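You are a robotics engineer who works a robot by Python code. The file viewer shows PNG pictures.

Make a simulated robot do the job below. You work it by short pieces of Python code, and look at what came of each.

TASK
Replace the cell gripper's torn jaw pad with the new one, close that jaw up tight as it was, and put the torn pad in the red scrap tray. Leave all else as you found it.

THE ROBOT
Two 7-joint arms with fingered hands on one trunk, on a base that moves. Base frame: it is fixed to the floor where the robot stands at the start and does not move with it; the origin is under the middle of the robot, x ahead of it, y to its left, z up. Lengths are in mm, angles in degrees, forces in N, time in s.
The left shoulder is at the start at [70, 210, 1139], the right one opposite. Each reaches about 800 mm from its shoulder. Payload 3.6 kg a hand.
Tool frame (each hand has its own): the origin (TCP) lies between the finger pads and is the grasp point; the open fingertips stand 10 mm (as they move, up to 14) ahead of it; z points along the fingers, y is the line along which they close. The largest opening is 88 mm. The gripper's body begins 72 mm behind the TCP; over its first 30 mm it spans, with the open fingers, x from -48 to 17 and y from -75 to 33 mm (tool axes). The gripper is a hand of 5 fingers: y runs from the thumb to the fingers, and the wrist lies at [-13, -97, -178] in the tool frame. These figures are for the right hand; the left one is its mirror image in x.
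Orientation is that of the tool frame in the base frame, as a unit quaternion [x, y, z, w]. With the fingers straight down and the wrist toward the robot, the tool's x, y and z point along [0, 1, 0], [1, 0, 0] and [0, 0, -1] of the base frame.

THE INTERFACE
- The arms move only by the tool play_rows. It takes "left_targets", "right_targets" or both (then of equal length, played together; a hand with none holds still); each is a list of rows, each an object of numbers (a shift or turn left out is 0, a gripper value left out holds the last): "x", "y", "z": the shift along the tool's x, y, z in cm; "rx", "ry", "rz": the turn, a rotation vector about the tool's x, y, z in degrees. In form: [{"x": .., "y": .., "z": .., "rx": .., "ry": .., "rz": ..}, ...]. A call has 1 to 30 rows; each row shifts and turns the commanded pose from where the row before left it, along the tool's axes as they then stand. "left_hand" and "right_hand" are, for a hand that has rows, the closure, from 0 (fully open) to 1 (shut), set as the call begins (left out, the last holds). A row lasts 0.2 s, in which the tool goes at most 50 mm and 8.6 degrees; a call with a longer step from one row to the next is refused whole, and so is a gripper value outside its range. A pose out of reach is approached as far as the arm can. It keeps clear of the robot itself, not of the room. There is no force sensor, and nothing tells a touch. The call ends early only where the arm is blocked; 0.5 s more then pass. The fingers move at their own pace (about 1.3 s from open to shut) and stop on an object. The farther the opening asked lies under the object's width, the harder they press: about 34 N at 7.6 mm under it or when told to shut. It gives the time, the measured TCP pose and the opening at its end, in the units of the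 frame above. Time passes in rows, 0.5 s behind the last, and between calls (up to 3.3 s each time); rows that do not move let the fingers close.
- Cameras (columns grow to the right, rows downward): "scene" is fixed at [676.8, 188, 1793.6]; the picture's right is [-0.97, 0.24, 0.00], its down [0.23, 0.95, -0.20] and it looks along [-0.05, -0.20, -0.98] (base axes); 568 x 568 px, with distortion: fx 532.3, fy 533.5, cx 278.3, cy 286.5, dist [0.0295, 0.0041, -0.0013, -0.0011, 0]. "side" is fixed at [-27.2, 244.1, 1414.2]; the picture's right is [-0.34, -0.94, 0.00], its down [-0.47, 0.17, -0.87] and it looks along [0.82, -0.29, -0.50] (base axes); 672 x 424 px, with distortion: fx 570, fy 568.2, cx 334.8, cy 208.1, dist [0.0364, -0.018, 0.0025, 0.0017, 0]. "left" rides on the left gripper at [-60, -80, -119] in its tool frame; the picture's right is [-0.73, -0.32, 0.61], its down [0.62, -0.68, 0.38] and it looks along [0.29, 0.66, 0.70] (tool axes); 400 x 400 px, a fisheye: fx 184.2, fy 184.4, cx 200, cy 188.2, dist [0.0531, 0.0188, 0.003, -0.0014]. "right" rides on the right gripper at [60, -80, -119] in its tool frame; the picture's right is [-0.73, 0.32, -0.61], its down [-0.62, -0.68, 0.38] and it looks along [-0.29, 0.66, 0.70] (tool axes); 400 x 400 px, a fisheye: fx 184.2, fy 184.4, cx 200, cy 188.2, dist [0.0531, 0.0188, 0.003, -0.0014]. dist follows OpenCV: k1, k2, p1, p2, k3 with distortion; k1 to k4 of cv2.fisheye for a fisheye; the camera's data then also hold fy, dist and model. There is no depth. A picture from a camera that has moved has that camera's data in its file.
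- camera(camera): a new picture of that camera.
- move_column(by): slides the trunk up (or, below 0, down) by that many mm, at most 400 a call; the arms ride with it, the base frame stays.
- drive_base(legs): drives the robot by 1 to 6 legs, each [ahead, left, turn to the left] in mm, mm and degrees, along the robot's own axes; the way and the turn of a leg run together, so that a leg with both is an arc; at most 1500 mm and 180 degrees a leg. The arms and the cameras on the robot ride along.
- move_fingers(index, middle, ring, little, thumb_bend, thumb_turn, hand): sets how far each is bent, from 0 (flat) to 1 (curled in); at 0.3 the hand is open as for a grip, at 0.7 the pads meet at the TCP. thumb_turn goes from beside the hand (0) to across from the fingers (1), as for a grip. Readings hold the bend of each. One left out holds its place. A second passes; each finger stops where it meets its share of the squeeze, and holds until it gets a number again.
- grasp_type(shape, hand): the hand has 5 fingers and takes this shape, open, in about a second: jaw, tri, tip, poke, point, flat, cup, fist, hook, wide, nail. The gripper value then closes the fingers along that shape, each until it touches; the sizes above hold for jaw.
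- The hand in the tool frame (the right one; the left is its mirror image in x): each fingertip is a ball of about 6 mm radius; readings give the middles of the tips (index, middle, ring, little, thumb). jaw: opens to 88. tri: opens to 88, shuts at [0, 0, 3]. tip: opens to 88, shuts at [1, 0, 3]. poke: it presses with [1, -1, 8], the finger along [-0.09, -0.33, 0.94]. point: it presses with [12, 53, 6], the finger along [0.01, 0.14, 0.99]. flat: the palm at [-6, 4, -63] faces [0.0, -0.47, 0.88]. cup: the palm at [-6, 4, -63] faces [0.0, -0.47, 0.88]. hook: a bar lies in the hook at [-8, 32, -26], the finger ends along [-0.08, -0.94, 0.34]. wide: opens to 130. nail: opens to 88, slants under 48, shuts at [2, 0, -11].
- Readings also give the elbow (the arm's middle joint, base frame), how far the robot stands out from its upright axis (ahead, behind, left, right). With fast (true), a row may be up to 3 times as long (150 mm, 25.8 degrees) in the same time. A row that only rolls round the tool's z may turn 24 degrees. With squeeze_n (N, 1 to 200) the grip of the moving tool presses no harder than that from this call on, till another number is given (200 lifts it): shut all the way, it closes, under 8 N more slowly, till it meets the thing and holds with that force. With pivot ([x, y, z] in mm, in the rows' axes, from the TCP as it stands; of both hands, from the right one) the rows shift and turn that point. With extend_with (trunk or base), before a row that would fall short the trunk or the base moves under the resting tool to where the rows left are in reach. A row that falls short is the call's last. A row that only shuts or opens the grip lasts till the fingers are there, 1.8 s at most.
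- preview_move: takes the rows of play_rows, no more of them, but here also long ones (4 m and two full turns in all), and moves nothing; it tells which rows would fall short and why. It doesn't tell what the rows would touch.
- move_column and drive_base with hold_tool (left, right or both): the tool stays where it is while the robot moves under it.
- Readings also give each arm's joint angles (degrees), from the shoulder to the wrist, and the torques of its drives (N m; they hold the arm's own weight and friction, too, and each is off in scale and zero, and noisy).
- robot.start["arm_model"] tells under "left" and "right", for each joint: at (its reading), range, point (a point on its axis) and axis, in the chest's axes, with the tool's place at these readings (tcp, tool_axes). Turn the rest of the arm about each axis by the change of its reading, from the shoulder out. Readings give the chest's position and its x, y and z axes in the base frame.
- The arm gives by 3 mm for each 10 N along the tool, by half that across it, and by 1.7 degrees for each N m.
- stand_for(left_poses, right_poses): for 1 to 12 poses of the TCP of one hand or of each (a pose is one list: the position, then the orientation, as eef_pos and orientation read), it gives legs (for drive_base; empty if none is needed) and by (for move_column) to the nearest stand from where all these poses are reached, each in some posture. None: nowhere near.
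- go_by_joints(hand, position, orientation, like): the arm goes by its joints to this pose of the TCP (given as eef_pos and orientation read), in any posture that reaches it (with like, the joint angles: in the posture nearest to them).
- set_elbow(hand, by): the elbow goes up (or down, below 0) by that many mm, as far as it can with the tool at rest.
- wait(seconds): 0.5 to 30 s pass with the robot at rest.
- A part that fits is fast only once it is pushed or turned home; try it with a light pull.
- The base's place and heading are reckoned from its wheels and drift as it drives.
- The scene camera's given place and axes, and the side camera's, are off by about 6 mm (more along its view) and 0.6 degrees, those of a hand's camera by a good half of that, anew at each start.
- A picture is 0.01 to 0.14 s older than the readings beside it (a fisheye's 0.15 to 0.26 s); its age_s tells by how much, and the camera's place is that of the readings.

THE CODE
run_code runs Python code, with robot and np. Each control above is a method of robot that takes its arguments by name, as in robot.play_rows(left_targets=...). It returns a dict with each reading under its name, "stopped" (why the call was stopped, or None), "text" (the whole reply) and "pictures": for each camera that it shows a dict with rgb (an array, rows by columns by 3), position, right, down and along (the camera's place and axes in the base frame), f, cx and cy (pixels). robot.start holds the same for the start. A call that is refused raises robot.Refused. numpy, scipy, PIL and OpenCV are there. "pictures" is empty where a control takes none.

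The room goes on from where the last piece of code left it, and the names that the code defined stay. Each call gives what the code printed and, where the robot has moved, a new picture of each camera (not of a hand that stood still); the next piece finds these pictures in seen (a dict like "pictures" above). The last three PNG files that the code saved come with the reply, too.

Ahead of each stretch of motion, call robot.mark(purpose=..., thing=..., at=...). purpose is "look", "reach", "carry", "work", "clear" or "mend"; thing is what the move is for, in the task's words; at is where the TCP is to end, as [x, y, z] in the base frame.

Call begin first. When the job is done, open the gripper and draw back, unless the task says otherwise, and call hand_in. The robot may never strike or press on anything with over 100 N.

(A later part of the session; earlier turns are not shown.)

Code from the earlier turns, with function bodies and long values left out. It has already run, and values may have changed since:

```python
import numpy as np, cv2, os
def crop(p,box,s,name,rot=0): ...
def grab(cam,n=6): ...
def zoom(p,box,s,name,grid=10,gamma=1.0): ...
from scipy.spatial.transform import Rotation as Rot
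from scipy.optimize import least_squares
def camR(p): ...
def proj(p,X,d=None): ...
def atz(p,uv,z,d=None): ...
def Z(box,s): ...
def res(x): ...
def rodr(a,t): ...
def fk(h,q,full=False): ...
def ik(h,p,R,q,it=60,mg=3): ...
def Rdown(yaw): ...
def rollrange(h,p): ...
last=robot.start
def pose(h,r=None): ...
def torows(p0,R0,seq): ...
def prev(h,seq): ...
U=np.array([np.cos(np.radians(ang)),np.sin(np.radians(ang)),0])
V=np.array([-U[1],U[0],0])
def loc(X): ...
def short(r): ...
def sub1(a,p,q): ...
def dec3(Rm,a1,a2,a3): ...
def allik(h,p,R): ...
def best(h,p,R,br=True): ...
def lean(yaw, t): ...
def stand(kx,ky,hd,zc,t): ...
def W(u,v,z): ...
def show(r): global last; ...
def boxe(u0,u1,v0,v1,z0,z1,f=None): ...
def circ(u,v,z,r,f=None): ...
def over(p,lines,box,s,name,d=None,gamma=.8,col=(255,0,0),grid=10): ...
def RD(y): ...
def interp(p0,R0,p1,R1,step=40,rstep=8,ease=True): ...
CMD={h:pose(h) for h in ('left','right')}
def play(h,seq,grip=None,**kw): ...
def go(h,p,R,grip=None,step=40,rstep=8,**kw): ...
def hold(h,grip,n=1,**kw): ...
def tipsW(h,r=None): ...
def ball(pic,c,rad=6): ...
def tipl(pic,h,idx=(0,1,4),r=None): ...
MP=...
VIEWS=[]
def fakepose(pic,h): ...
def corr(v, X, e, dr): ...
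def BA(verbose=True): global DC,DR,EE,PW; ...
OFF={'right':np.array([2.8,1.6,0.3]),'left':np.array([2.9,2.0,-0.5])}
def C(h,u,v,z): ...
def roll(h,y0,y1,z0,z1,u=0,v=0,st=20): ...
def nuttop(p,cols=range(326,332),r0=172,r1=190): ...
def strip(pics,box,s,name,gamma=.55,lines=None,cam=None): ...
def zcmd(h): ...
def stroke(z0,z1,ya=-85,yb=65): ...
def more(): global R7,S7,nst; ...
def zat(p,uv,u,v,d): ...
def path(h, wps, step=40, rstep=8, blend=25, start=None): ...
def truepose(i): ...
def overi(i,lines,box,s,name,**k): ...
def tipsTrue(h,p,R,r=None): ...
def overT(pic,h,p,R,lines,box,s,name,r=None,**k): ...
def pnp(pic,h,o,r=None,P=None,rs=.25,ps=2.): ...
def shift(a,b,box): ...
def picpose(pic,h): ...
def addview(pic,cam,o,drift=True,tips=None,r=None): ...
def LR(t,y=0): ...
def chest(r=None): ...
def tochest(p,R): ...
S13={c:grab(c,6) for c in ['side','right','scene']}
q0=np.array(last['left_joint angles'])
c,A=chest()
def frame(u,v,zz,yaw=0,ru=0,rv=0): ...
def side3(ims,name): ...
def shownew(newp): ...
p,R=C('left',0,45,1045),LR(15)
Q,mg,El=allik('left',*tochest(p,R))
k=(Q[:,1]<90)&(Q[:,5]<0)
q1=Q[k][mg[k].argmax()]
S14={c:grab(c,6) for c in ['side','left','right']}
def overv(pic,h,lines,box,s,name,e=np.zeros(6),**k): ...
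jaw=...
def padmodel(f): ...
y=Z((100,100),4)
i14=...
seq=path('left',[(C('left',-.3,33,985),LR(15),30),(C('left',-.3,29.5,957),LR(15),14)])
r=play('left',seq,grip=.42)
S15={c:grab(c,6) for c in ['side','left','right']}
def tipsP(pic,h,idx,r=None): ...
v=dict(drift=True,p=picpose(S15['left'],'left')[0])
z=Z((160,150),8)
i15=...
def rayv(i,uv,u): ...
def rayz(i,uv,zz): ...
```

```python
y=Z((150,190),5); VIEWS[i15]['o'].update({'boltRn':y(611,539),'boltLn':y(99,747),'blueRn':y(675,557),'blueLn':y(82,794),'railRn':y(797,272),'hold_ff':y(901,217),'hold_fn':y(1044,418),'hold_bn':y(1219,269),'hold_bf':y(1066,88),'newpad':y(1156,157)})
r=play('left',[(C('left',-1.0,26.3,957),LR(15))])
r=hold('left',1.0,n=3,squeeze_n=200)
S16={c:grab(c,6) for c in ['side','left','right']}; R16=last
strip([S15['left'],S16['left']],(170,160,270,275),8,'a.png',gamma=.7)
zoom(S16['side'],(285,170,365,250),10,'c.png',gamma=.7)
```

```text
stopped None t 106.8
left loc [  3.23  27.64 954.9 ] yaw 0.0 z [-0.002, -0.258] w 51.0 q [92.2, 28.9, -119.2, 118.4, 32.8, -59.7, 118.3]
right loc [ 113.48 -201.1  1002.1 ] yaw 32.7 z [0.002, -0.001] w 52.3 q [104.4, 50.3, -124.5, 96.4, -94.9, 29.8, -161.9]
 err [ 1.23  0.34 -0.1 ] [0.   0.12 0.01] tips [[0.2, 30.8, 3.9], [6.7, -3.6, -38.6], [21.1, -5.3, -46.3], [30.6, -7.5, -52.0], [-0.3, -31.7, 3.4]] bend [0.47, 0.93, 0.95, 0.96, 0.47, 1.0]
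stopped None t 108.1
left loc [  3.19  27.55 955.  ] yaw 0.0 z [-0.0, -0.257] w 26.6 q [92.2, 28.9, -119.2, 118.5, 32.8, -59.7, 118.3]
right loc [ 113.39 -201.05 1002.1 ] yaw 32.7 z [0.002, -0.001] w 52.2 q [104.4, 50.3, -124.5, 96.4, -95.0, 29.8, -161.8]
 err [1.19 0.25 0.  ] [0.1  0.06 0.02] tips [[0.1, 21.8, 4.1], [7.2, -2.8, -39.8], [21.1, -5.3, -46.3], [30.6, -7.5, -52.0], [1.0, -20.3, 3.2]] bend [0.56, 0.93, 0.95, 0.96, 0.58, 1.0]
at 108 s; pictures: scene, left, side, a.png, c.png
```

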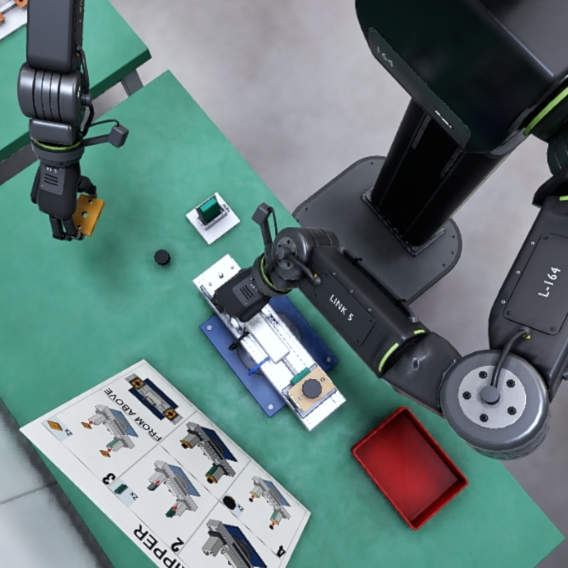

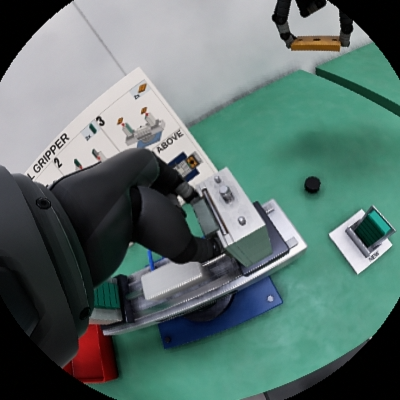

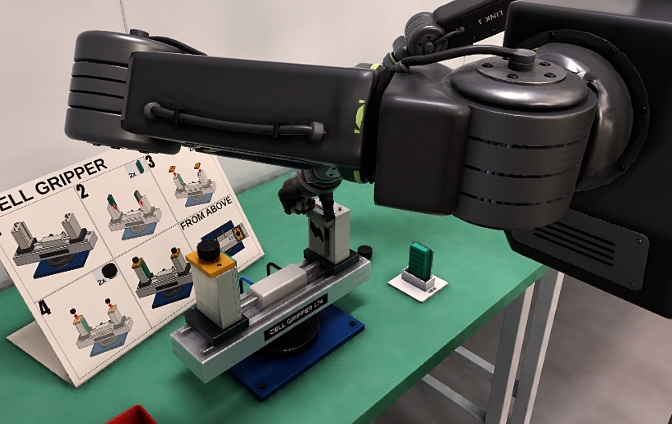

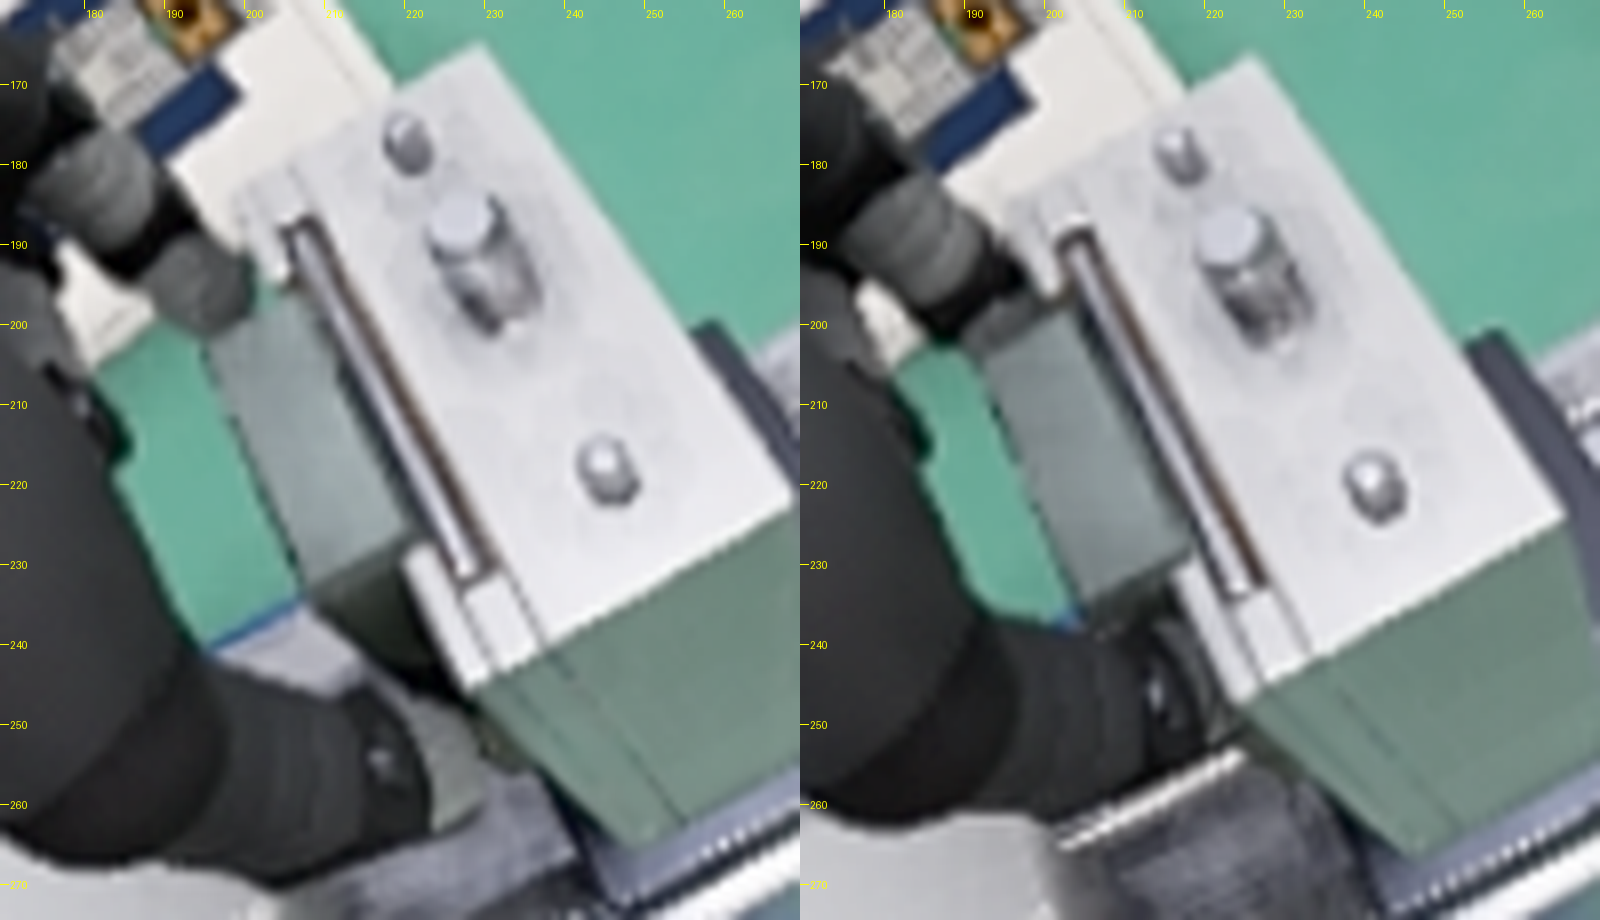

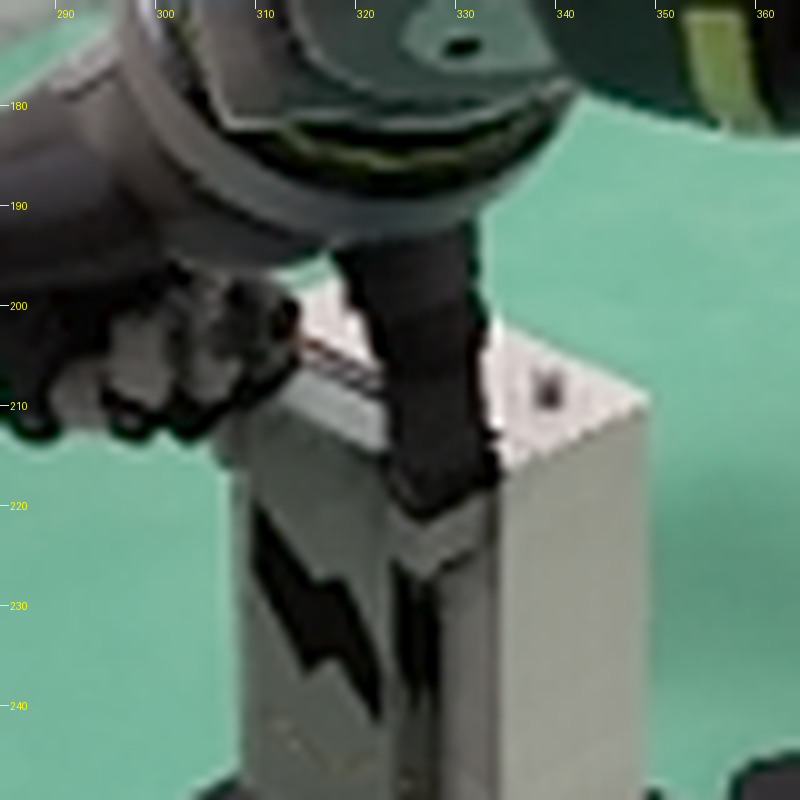

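```python
PADPOSE=CMD['left']
robot.mark(purpose='work',thing='torn jaw pad: pull out of its slot',at=(PADPOSE[0]+[0,0,92]).tolist())
r=play('left',[(PADPOSE[0]+[0,0,d],PADPOSE[1]) for d in (2,6,12,20,30,41,52,62,70)]); print(r['left_joint torques'],R16['left_joint torques'])
S17={c:grab(c,6) for c in ['side','left','right']}; R17=last
strip([S16['left'],S17['left']],(180,175,280,285),8,'a.png',gamma=.7)
zoom(S17['side'],(285,150,365,250),9,'c.png',gamma=.7)
zoom(S17['right'],(0,10,90,150),7,'b.png',gamma=.7)
```

```text
stopped None t 110.5
left loc [   1.97   27.78 1025.1 ] yaw -0.0 z [-0.005, -0.257] w 26.4 q [101.9, 31.0, -115.7, 123.2, 44.9, -61.3, 114.1]
right loc [ 113.57 -201.14 1002.  ] yaw 32.7 z [0.002, -0.001] w 52.3 q [104.5, 50.3, -124.5, 96.4, -94.8, 29.9, -162.0]
 err [-0.03  0.48  0.1 ] [-0.03  0.28 -0.01] tips [[-0.3, 22.7, 3.0], [6.9, -2.1, -49.3], [21.1, -4.2, -54.8], [30.3, -3.7, -59.8], [1.3, -16.4, 1.6]] bend [0.54, 1.0, 1.0, 1.0, 0.6, 1.0]
[12.34, 0.63, 6.03, -0.88, -0.93, -0.16, -0.08] [10.62, 0.19, 4.99, 0.41, -0.56, 0.05, -0.03]
at 110 s; pictures: scene, left, side, a.png, c.png, b.png
```

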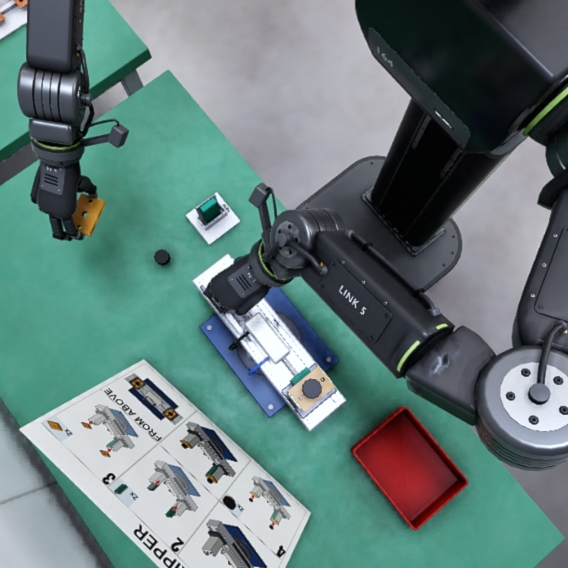

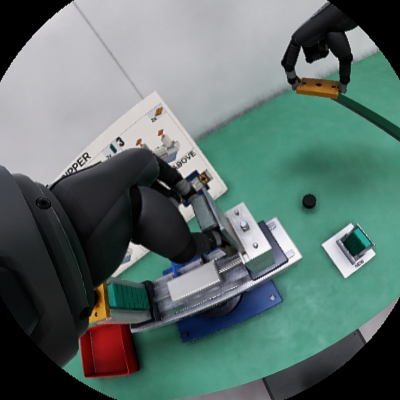

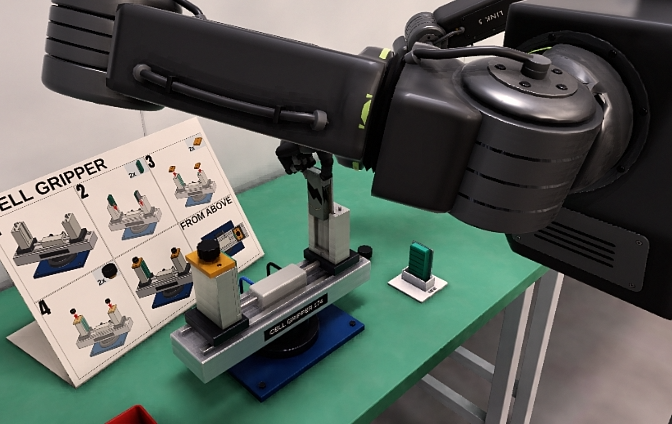

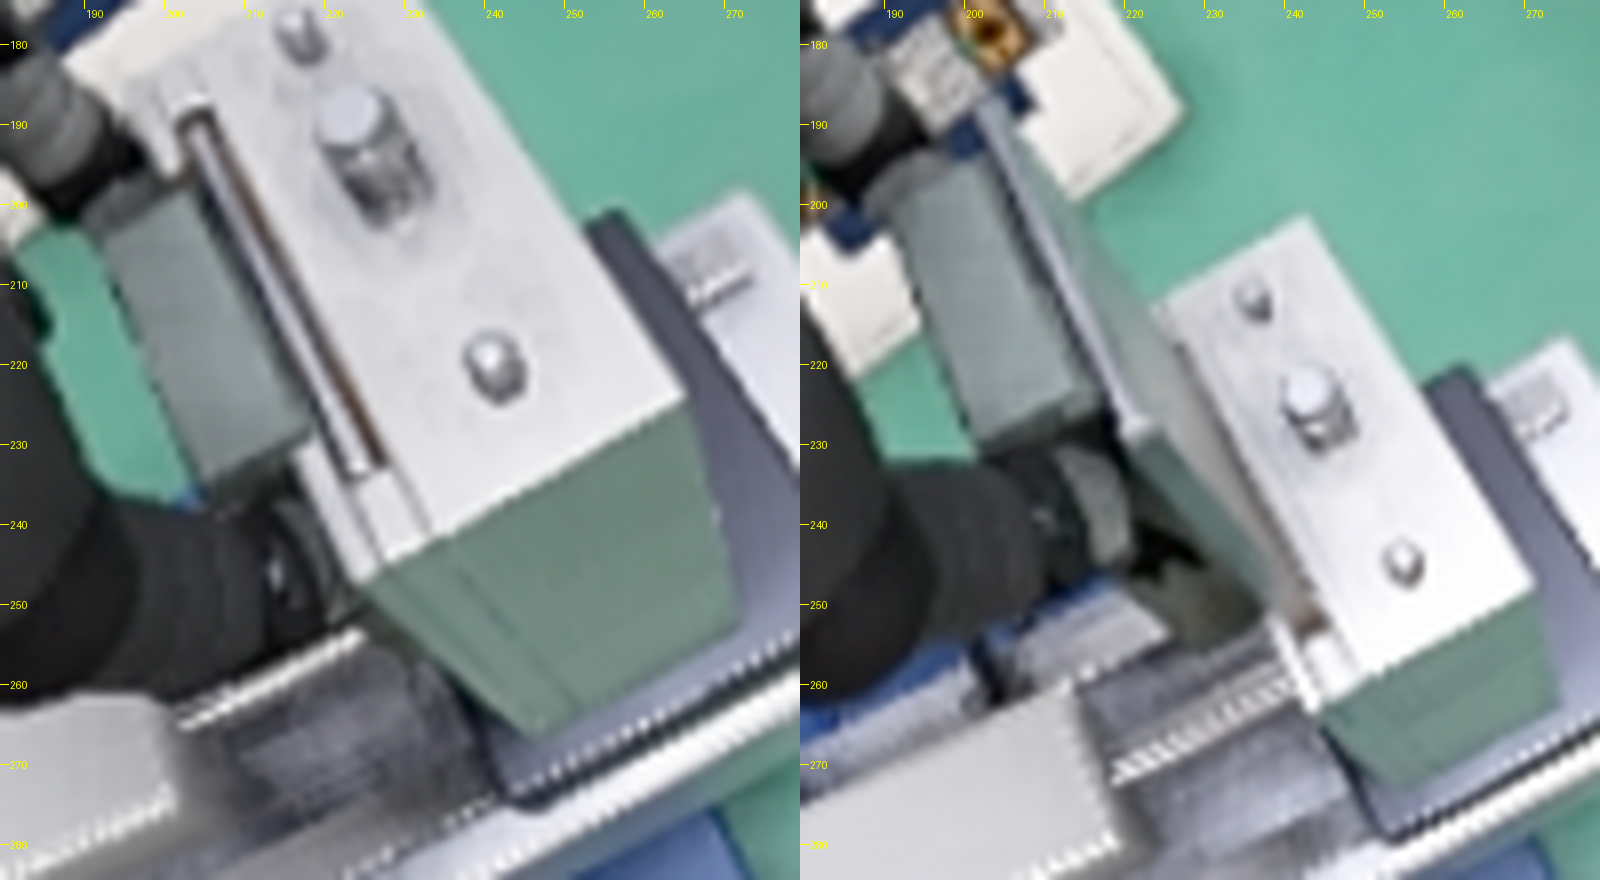

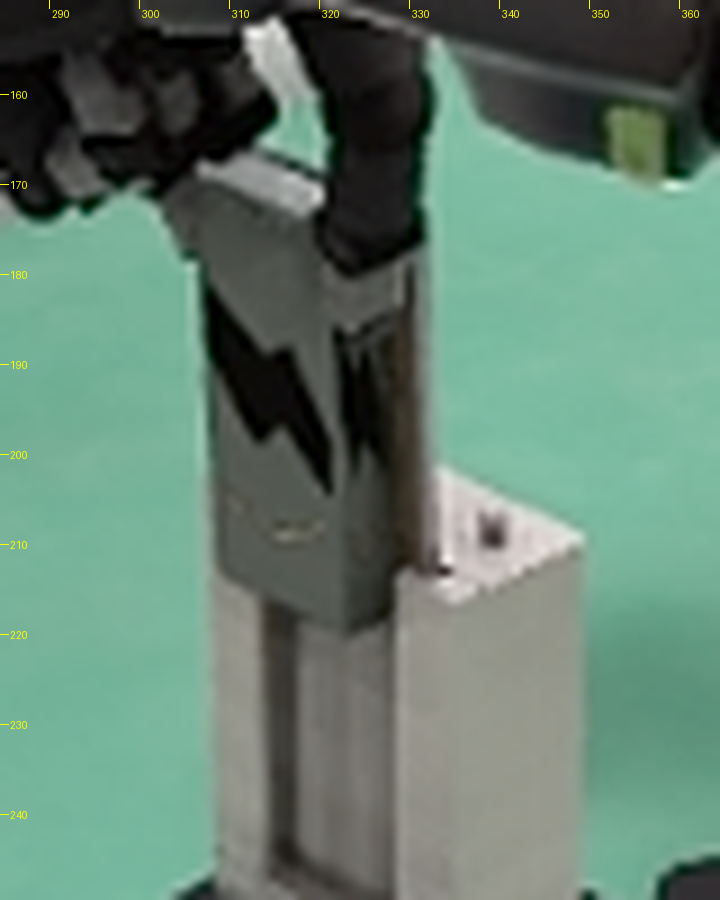

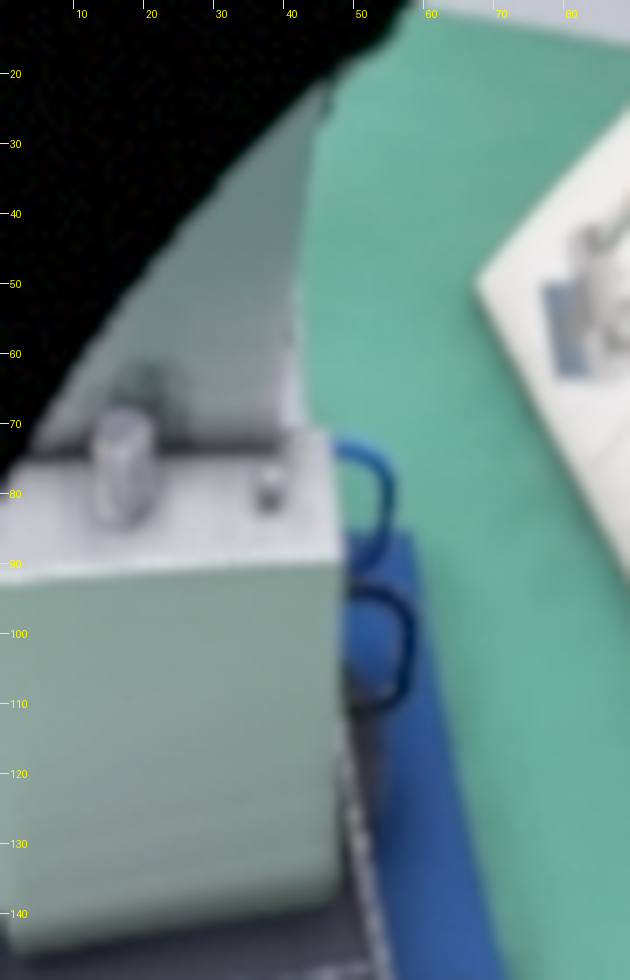

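```python
tray=boxe(-121,1,355,524,765,800)
side3([overi(i14,tray,(75,310,165,390),8,None),over(S13['scene'],tray,(340,395,480,540),5,None,DC['scene'])],'a.png')
p0=PADPOSE[0]
seq=path('left',[(p0+[0,0,95],LR(15),12),(C('left',-40,90,1060),LR(10)),(C('left',-100,220,1045),LR(0)),(C('left',-85,360,980),LR(-12)),(C('left',-62,440,880),LR(-25)),(C('left',-62,445,836),LR(-25),20)],step=45)
print(len(seq),short(prev('left',seq)))
```

```text
17 left hand would fall short: row 7, 8 (row 7: joint 4 at its end (1 is at the shoulder); short by 43.0 mm and 3.0 degrees; another posture of the arm reaches the last pose; with extend_with the robot looks for a place from which the rows are in reach)
at 110 s; pictures: scene, side, a.png
```

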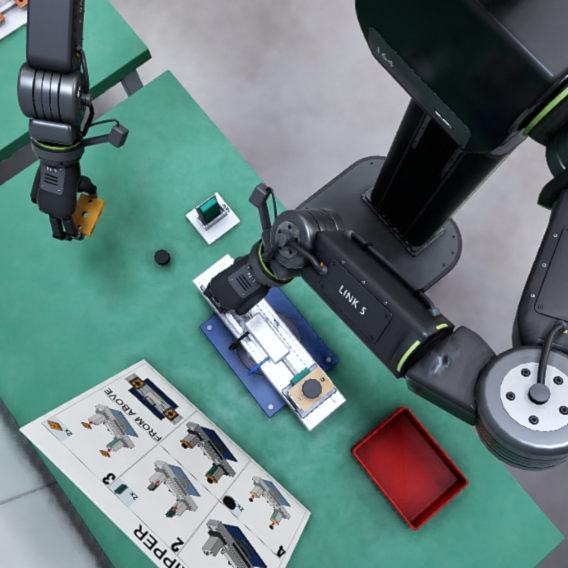

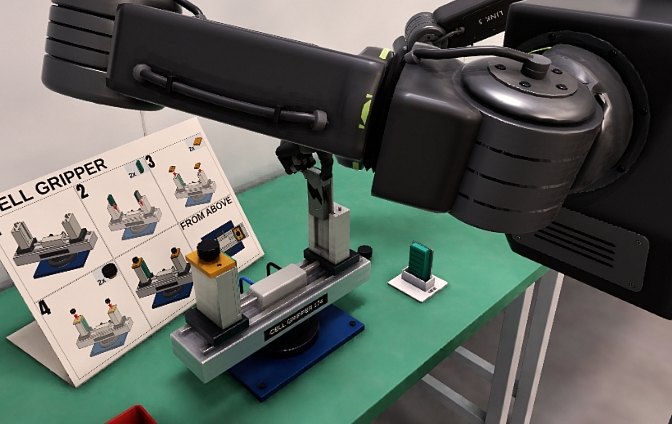

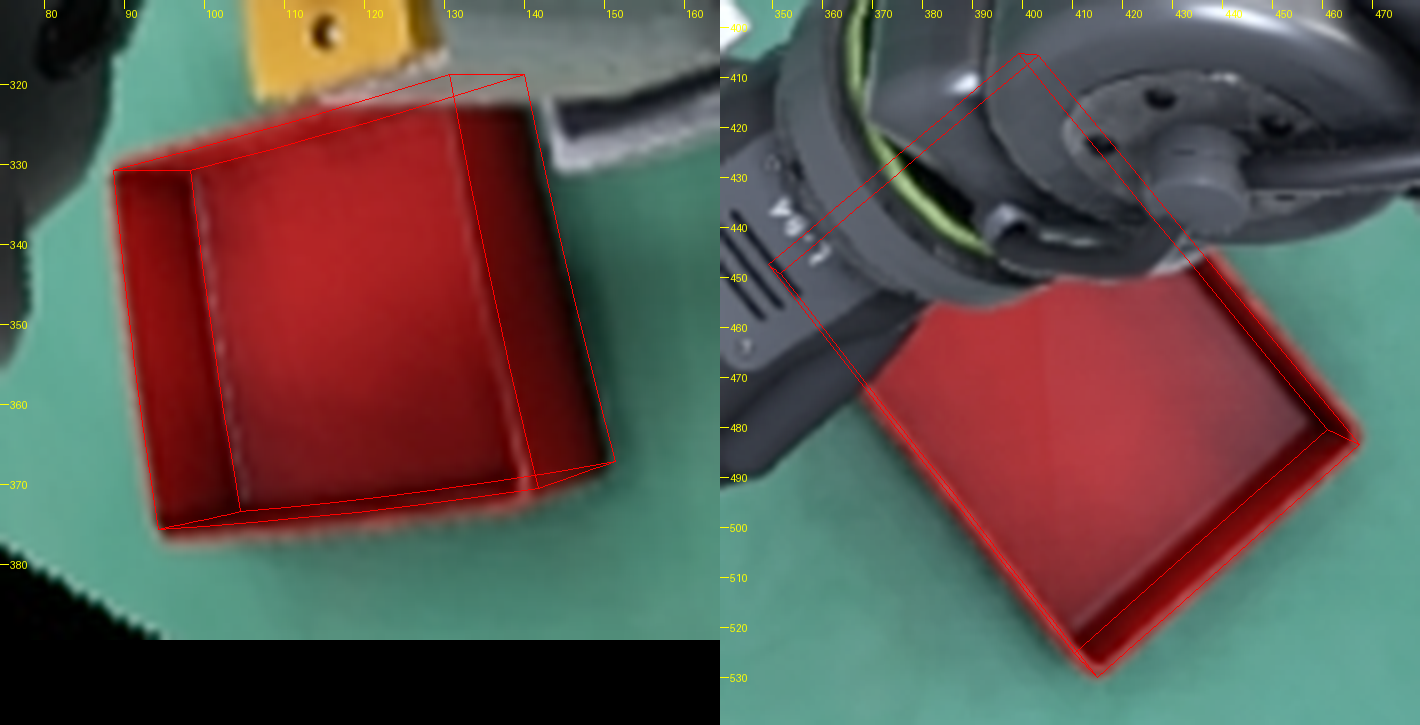

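```python
seq=path('left',[(p0+[0,0,95],LR(15),12),(C('left',0,110,1092),LR(10)),(C('left',-10,270,1092),LR(0)),(C('left',-40,400,1010),LR(-12)),(C('left',-60,442,885),LR(-25)),(C('left',-60,445,837),LR(-25),20)],step=45)
r=prev('left',seq); print(len(seq),short(r))
if 'every row' in r['text']:
    robot.mark(purpose='carry',thing='torn jaw pad to the red scrap tray',at=seq[-1][0].tolist())
    r=play('left',seq)
    S18={c:grab(c,6) for c in ['side','left','scene']}; R18=last
    strip([S17['left'],S18['left']],(180,175,280,285),8,'a.png',gamma=.7)
```

```text
18 every row is in reach
stopped None t 115.2
left loc [-56.32 446.47 835.6 ] yaw -0.1 z [0.003, 0.419] w 26.7 q [73.8, 76.1, -124.1, 110.8, 3.9, -51.5, 78.7]
right loc [ 113.41 -198.86 1002.3 ] yaw 32.7 z [0.0, -0.003] w 52.3 q [104.8, 50.3, -124.4, 96.4, -94.3, 30.2, -162.3]
 err [0.68 0.47 0.6 ] [-0.14 -0.21 -0.14] tips [[-0.3, 22.7, 3.0], [6.9, -2.1, -49.3], [21.1, -4.2, -54.8], [30.3, -3.7, -59.8], [1.1, -15.8, 0.4]] bend [0.54, 1.0, 1.0, 1.0, 0.6, 1.0]
at 115 s; pictures: scene, left, side, a.png
```

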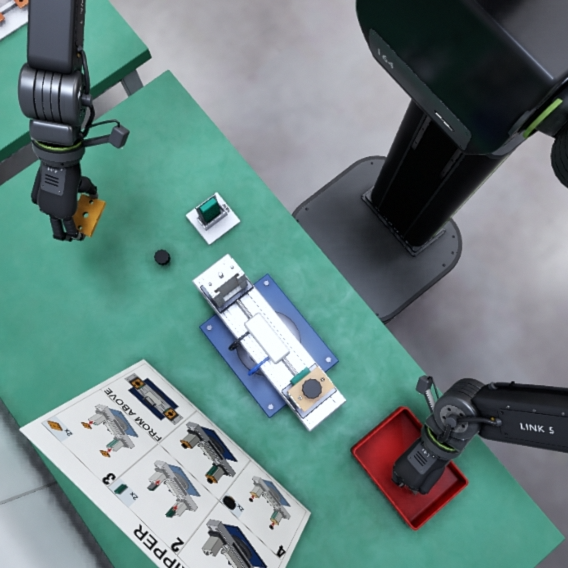

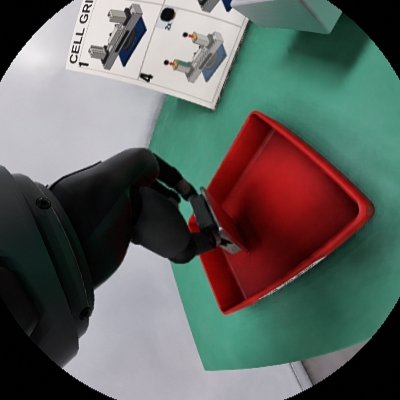

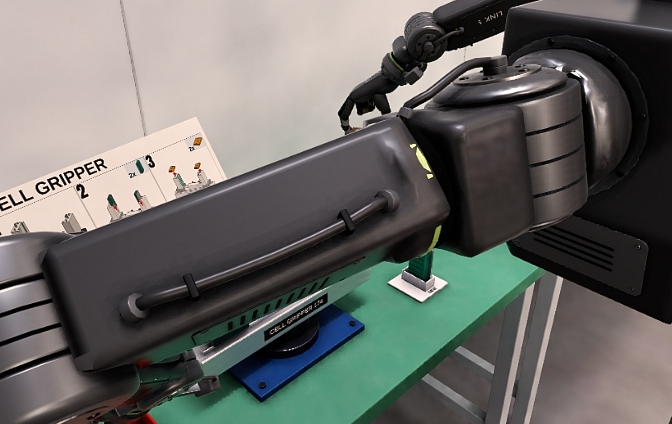

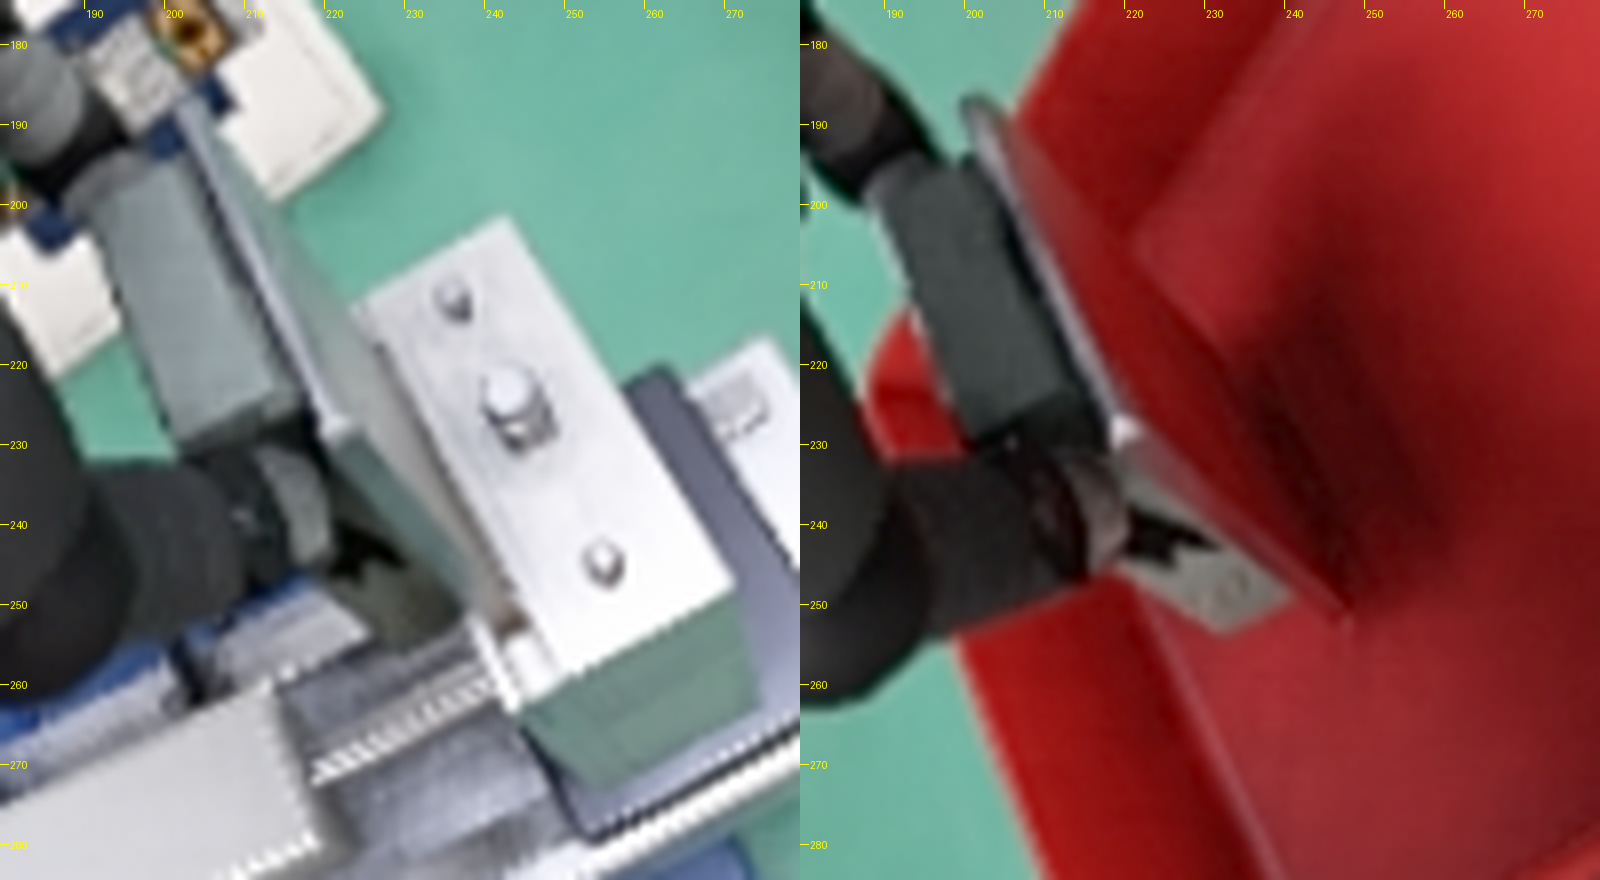

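```python
S18b=grab('left',6)
print(shift(S18['left'],S18b,(218,232,250,258)),shift(S18['left'],S18b,(196,186,224,232)))
def toolpt(h,pic,X):
    p,R=picpose(pic,h); return p+np.atleast_2d(X)@R.T
def padT(x):  # pad pose in the tool frame: upright for LR(15) at x=0
    B=LR(15).T@np.c_[U,V,[0,0,1]]; R=B@Rot.from_euler('xyz',x[3:],degrees=True).as_matrix(); o=B@np.array(x[:3])
    return lambda a,b,c:o+R@np.array([a,b,c])
PC={'tn':(-22,-1.5,0),'tf':(22,-1.5,0),'bn':(-22,-1.5,-80),'bf':(22,-1.5,-80),'rtn':(-17,14,-2.5),'rtf':(17,14,-2.5),'rbn':(-17,14,-77.5)}
def fitpad(pic,o):
    f=lambda x:np.r_[np.concatenate([proj(pic,toolpt('left',pic,padT(x)(*PC[n])),DC['left'])[0]-uv for n,uv in o.items()])/.4,(x-[0,-11,9,0,0,0])/[5,5,5,10,10,10]]
    s=least_squares(f,[0,-11,9,0,0,0.]); print('pad in hand',s.x,'res',(s.fun[:-6]*.4).round(1)); return s.x
z=Z((180,175),8)
x17=fitpad(S17['left'],{'tn':z(341,433),'tf':z(184,100),'rtn':z(178,452),'rtf':z(88,205),'rbn':z(400,655)})
x18=fitpad(S18['left'],{'tn':z(328,432),'tf':z(172,98),'rtn':z(168,450),'rtf':z(72,202),'rbn':z(430,636),'bn':z(548,618)})
side3([over(S17['left'],[toolpt('left',S17['left'],L) for L in padmodel(padT(x17))],(180,175,270,270),8,None,DC['left']),over(S18b,[toolpt('left',S18b,L) for L in padmodel(padT(x18))],(180,175,270,270),8,None,DC['left'],gamma=.6)],'a.png')
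```

```text
(array([-0.01, -0.01], dtype=float32), 0.9997004099424268) (array([-0., -0.], dtype=float32), 0.9997449367452257)
pad in hand [  3.88 -10.96   8.49  -0.22   1.22  -1.32] res [-0.7 -1.2  0.5 -0.6  0.4  1.6  0.1  0.3 -0.3 -0.1]
pad in hand [  3.65 -10.07  10.71  -4.48   0.98  -1.18] res [-1.  -1.4  0.1 -1.2  0.5  2.   0.8  0.6 -0.3  0.  -0.1 -0.1]
at 115 s; pictures: a.png
```

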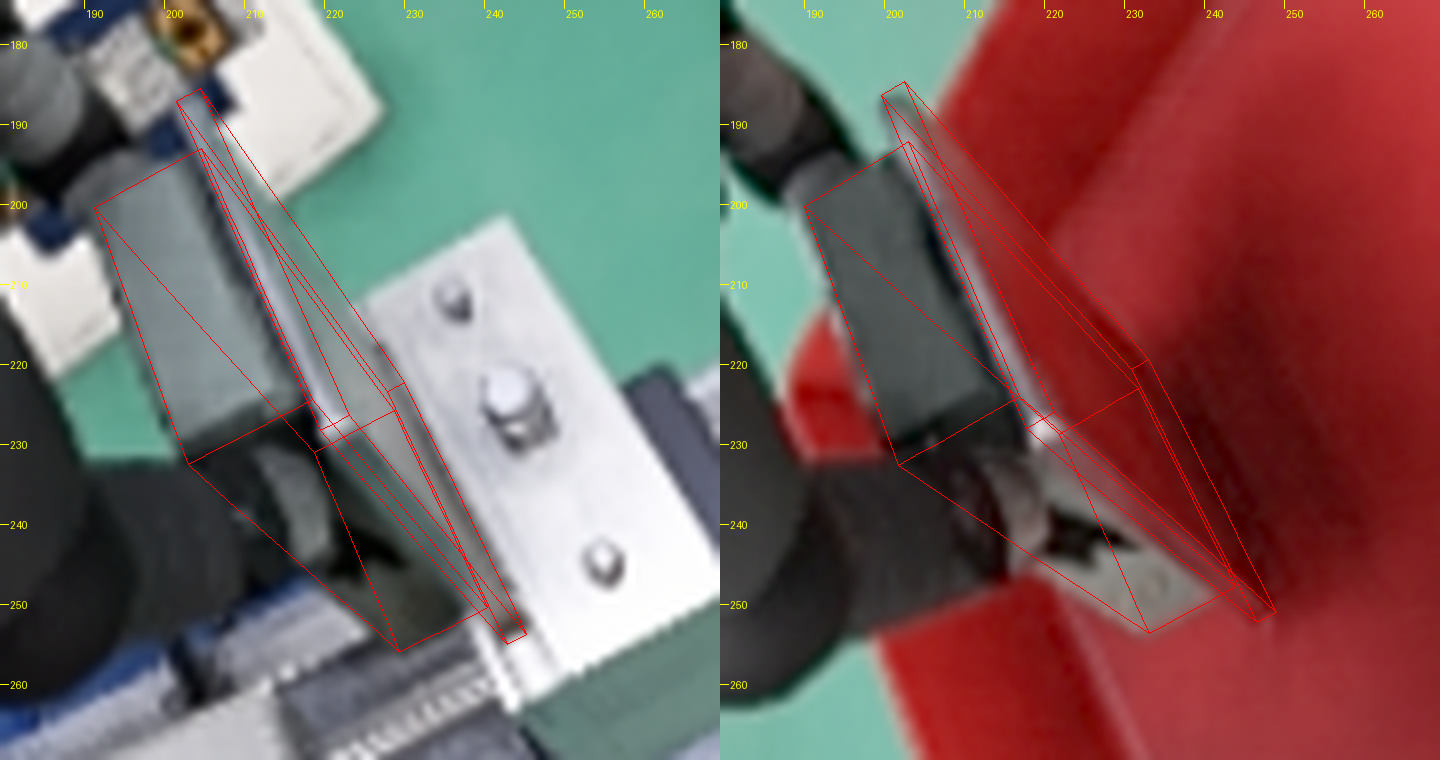

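```python
seq=path('left',[(C('left',-50,430,930),LR(-20),35),(C('left',-15,320,1035),LR(-5)),(C('left',-20,60,1030),LR(15)),(C('left',-68,-135,945),LR(15)),(C('left',-70,-149,872),LR(15),30)],step=48)
r=prev('left',seq); print(len(seq),short(r))
if 'every row' in r['text']:
    robot.mark(purpose='clear',thing='torn jaw pad in the red scrap tray',at=C('left',-50,430,930).tolist())
    r=hold('left',.4)
    robot.mark(purpose='reach',thing='new jaw pad',at=C('left',-70,-149,841).tolist())
    r=play('left',seq)
    S19={c:grab(c,6) for c in ['side','left','scene','right']}; R19=last
    overv(S19['left'],'left',padmodel(frame(-69.6,-160.3,850))+[PW[n][None] for n in PW if 'hold' in n],(180,180,300,300),9,'a.png',gamma=.7)
    zoom(S19['scene'],(340,395,480,540),5,'b.png')
```

```text
20 every row is in reach
stopped None t 117.1
left loc [-56.26 446.12 835.3 ] yaw -0.1 z [0.003, 0.419] w 53.8 q [73.7, 76.0, -124.0, 110.7, 3.8, -51.5, 78.7]
right loc [ 113.37 -198.95 1002.3 ] yaw 32.7 z [0.002, -0.001] w 52.3 q [104.8, 50.3, -124.4, 96.4, -94.3, 30.2, -162.3]
 err [0.74 0.12 0.3 ] [-0.14 -0.21 -0.14] tips [[-0.3, 31.9, 3.9], [6.6, -2.4, -40.2], [20.5, -6.0, -47.5], [30.3, -8.6, -52.5], [0.2, -33.1, 2.3]] bend [0.46, 0.93, 0.95, 0.97, 0.44, 1.0]
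stopped None t 122.4
left loc [ -66.76 -147.64  869.  ] yaw 0.1 z [0.0, -0.257] w 53.2 q [67.0, -1.2, -110.2, 96.1, 23.0, -75.4, 120.7]
right loc [ 114.04 -200.36 1002.7 ] yaw 32.7 z [0.002, -0.001] w 52.3 q [104.8, 50.1, -124.8, 96.4, -94.7, 29.7, -161.8]
 err [ 0.24  0.36 -1.  ] [0.09 0.07 0.11] tips [[-0.3, 31.9, 3.9], [6.6, -2.4, -40.2], [21.0, -6.3, -45.6], [29.6, -7.1, -52.7], [0.2, -33.1, 2.3]] bend [0.46, 0.93, 0.95, 0.96, 0.44, 1.0]
at 122 s; pictures: scene, left, side, a.png, b.png
```

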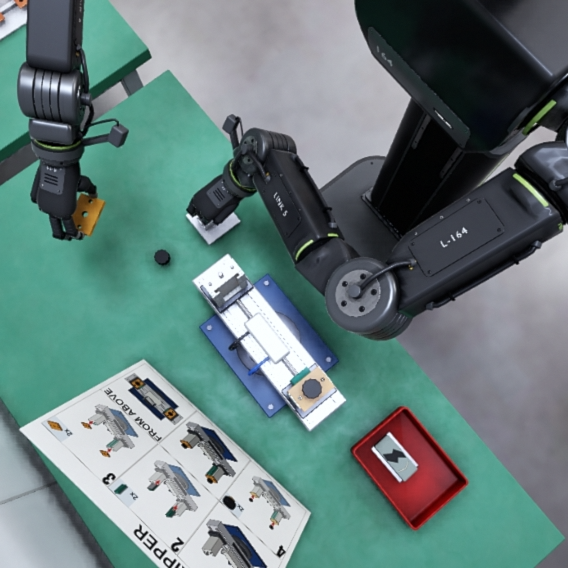

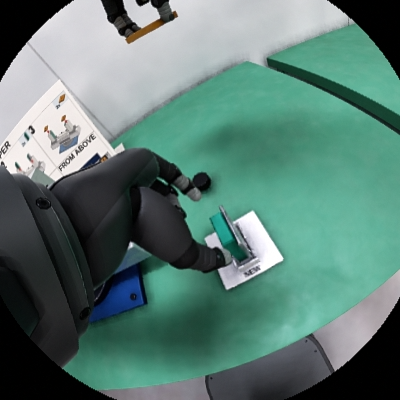

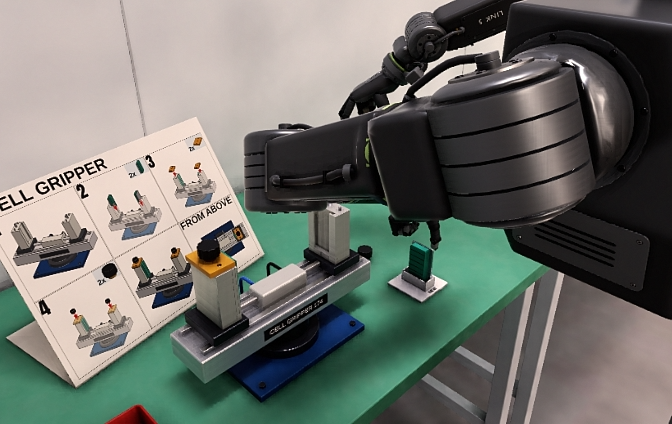

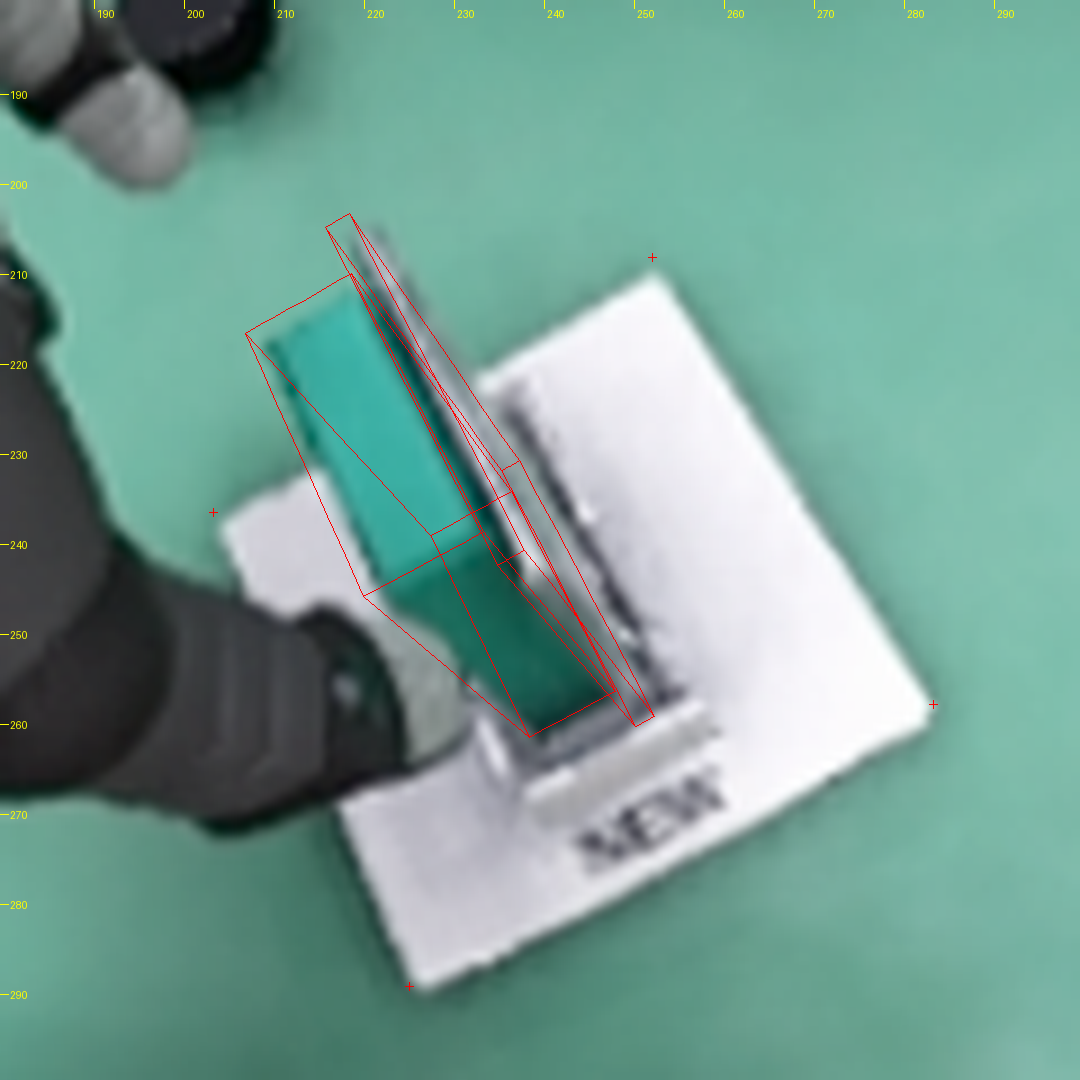

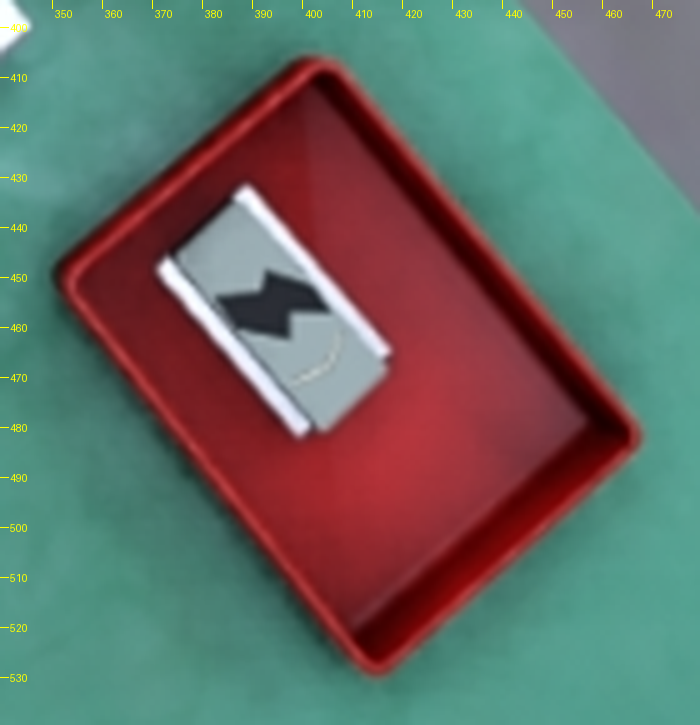

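```python
MP.update({'np_tf':(-48,-161.8,850),'np_tn':(-91.5,-161.8,850)})
z=Z((180,180),9)
i19=addview(S19['left'],'left',{'hold_bf':z(655,269),'hold_bn':z(937,716),'hold_fn':z(422,992),'hold_ff':z(216,523),'np_tf':z(368,237),'np_tn':z(533,572),'newpad':z(372,425)},tips={0:z(140,139)},r=R19)
y=Z((150,190),5); VIEWS[i15]['o'].update({'np_tf':y(1123,73),'np_tn':y(1234,196)})
y=Z((190,188),15); VIEWS[0]['o'].update({'np_tf':y(88,302),'np_tn':y(366,95)})
y=Z((398,234),13); VIEWS[1]['o'].update({'np_tf':y(198,88),'np_tn':y(458,207)})
BA(False); print(DC['left'],EE[i19],'true',truepose(i19),'true15',truepose(i15),{n:loc(PW[n]).round(1).tolist() for n in ('np_tf','np_tn','newpad')})
def padmodel(f): return boxe(-22,22,-3,0,-80,0,f)+boxe(-16,16,0,14,-77.5,-2.5,f)
m=(loc(PW['np_tf'])+loc(PW['np_tn']))/2; d=loc(PW['np_tf'])-loc(PW['np_tn']); yw=np.degrees(np.arctan2(d[1],d[0])); print(m,yw)
newp=padmodel(frame(m[0],m[1]+1.5,m[2],yw))
side3([overi(i19,newp,(200,195,270,275),10,None),overi(i15,newp,(340,195,400,265),11,None)],'a.png')
z=Z((160,150),8); print('old plate',rayz(i15,z(381,315),966.5),rayz(i15,z(548,650),966.5))
```

```text
[-0.17  2.08  1.47 -0.03  0.06 -0.14] [-0.82 -0.75 -1.31  0.09  0.03  0.  ] true [ -69.21 -146.84  873.46] true15 [  0.54  29.68 957.75] {'np_tf': [-48.2, -163.2, 848.6], 'np_tn': [-91.5, -162.6, 849.3], 'newpad': [-69.9, -153.7, 848.2]}
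[ -69.84 -162.86  848.97] -0.7998795354291277
old plate [21.11 14.37] [-22.23  14.66]
at 122 s; pictures: a.png
```

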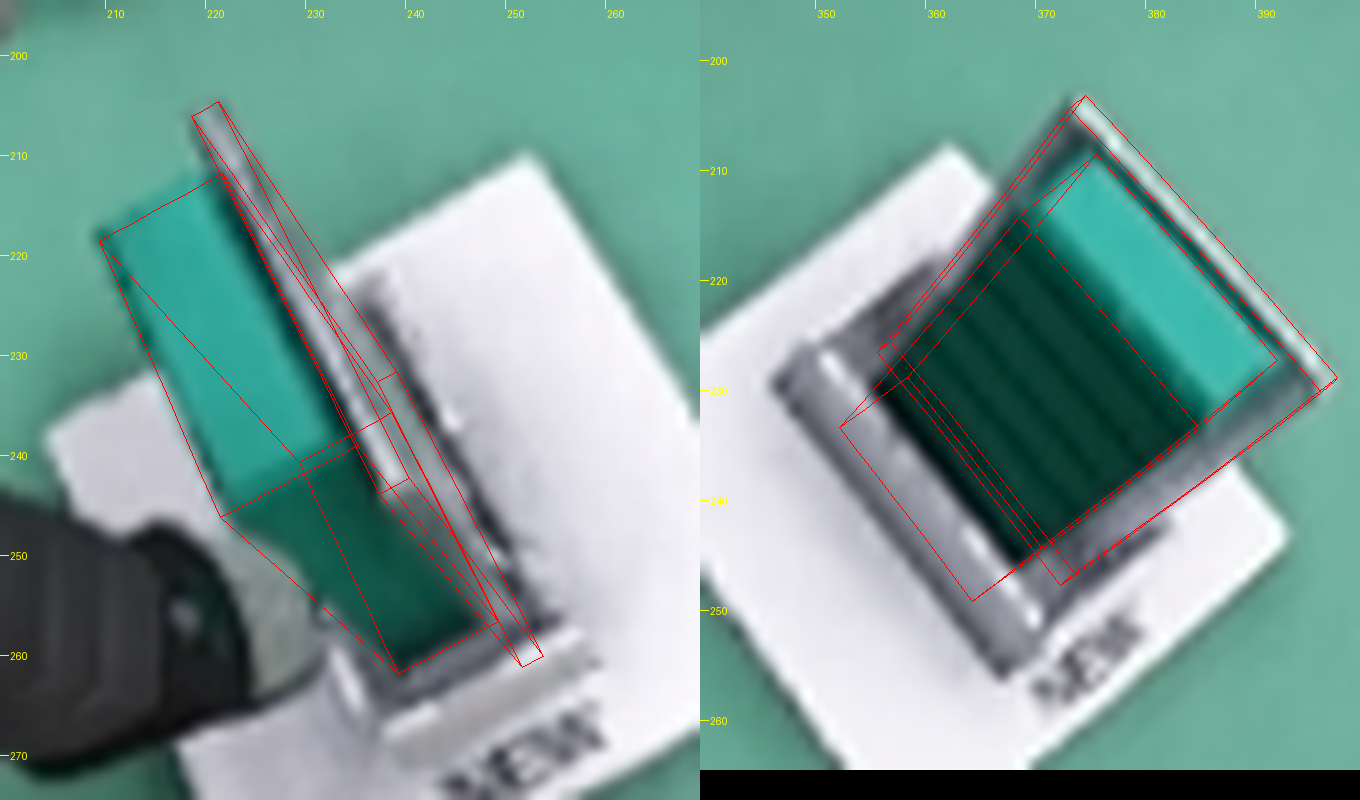

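```python
r=go('left',C('left',-73.0,-152.6,839.0),LR(15,-.6),step=14)
S20={c:grab(c,6) for c in ['left']}; R20=last
x=np.array([2.5,-10.8,8.7,0,0,0])
side3([over(S20['left'],[toolpt('left',S20['left'],L) for L in padmodel(padT(x))],(180,175,270,275),9,None,DC['left']),zoom(S20['left'],(180,175,270,275),9,None,gamma=.7)],'a.png')
```

```text
stopped None t 123.7
left loc [ -69.51 -151.22  836.  ] yaw -0.5 z [-0.005, -0.259] w 53.2 q [60.8, -1.6, -109.8, 90.9, 17.8, -72.9, 118.4]
right loc [ 114.05 -200.58 1002.7 ] yaw 32.7 z [0.002, -0.001] w 52.3 q [104.8, 50.2, -124.8, 96.4, -94.7, 29.8, -161.9]
 err [ 0.49  0.38 -1.  ] [-0.08  0.12  0.12] tips [[-0.3, 31.9, 3.9], [6.6, -2.4, -40.2], [21.0, -6.3, -45.6], [29.6, -7.1, -52.7], [0.2, -33.1, 2.3]] bend [0.46, 0.93, 0.95, 0.96, 0.44, 1.0]
at 124 s; pictures: scene, left, side, a.png
```

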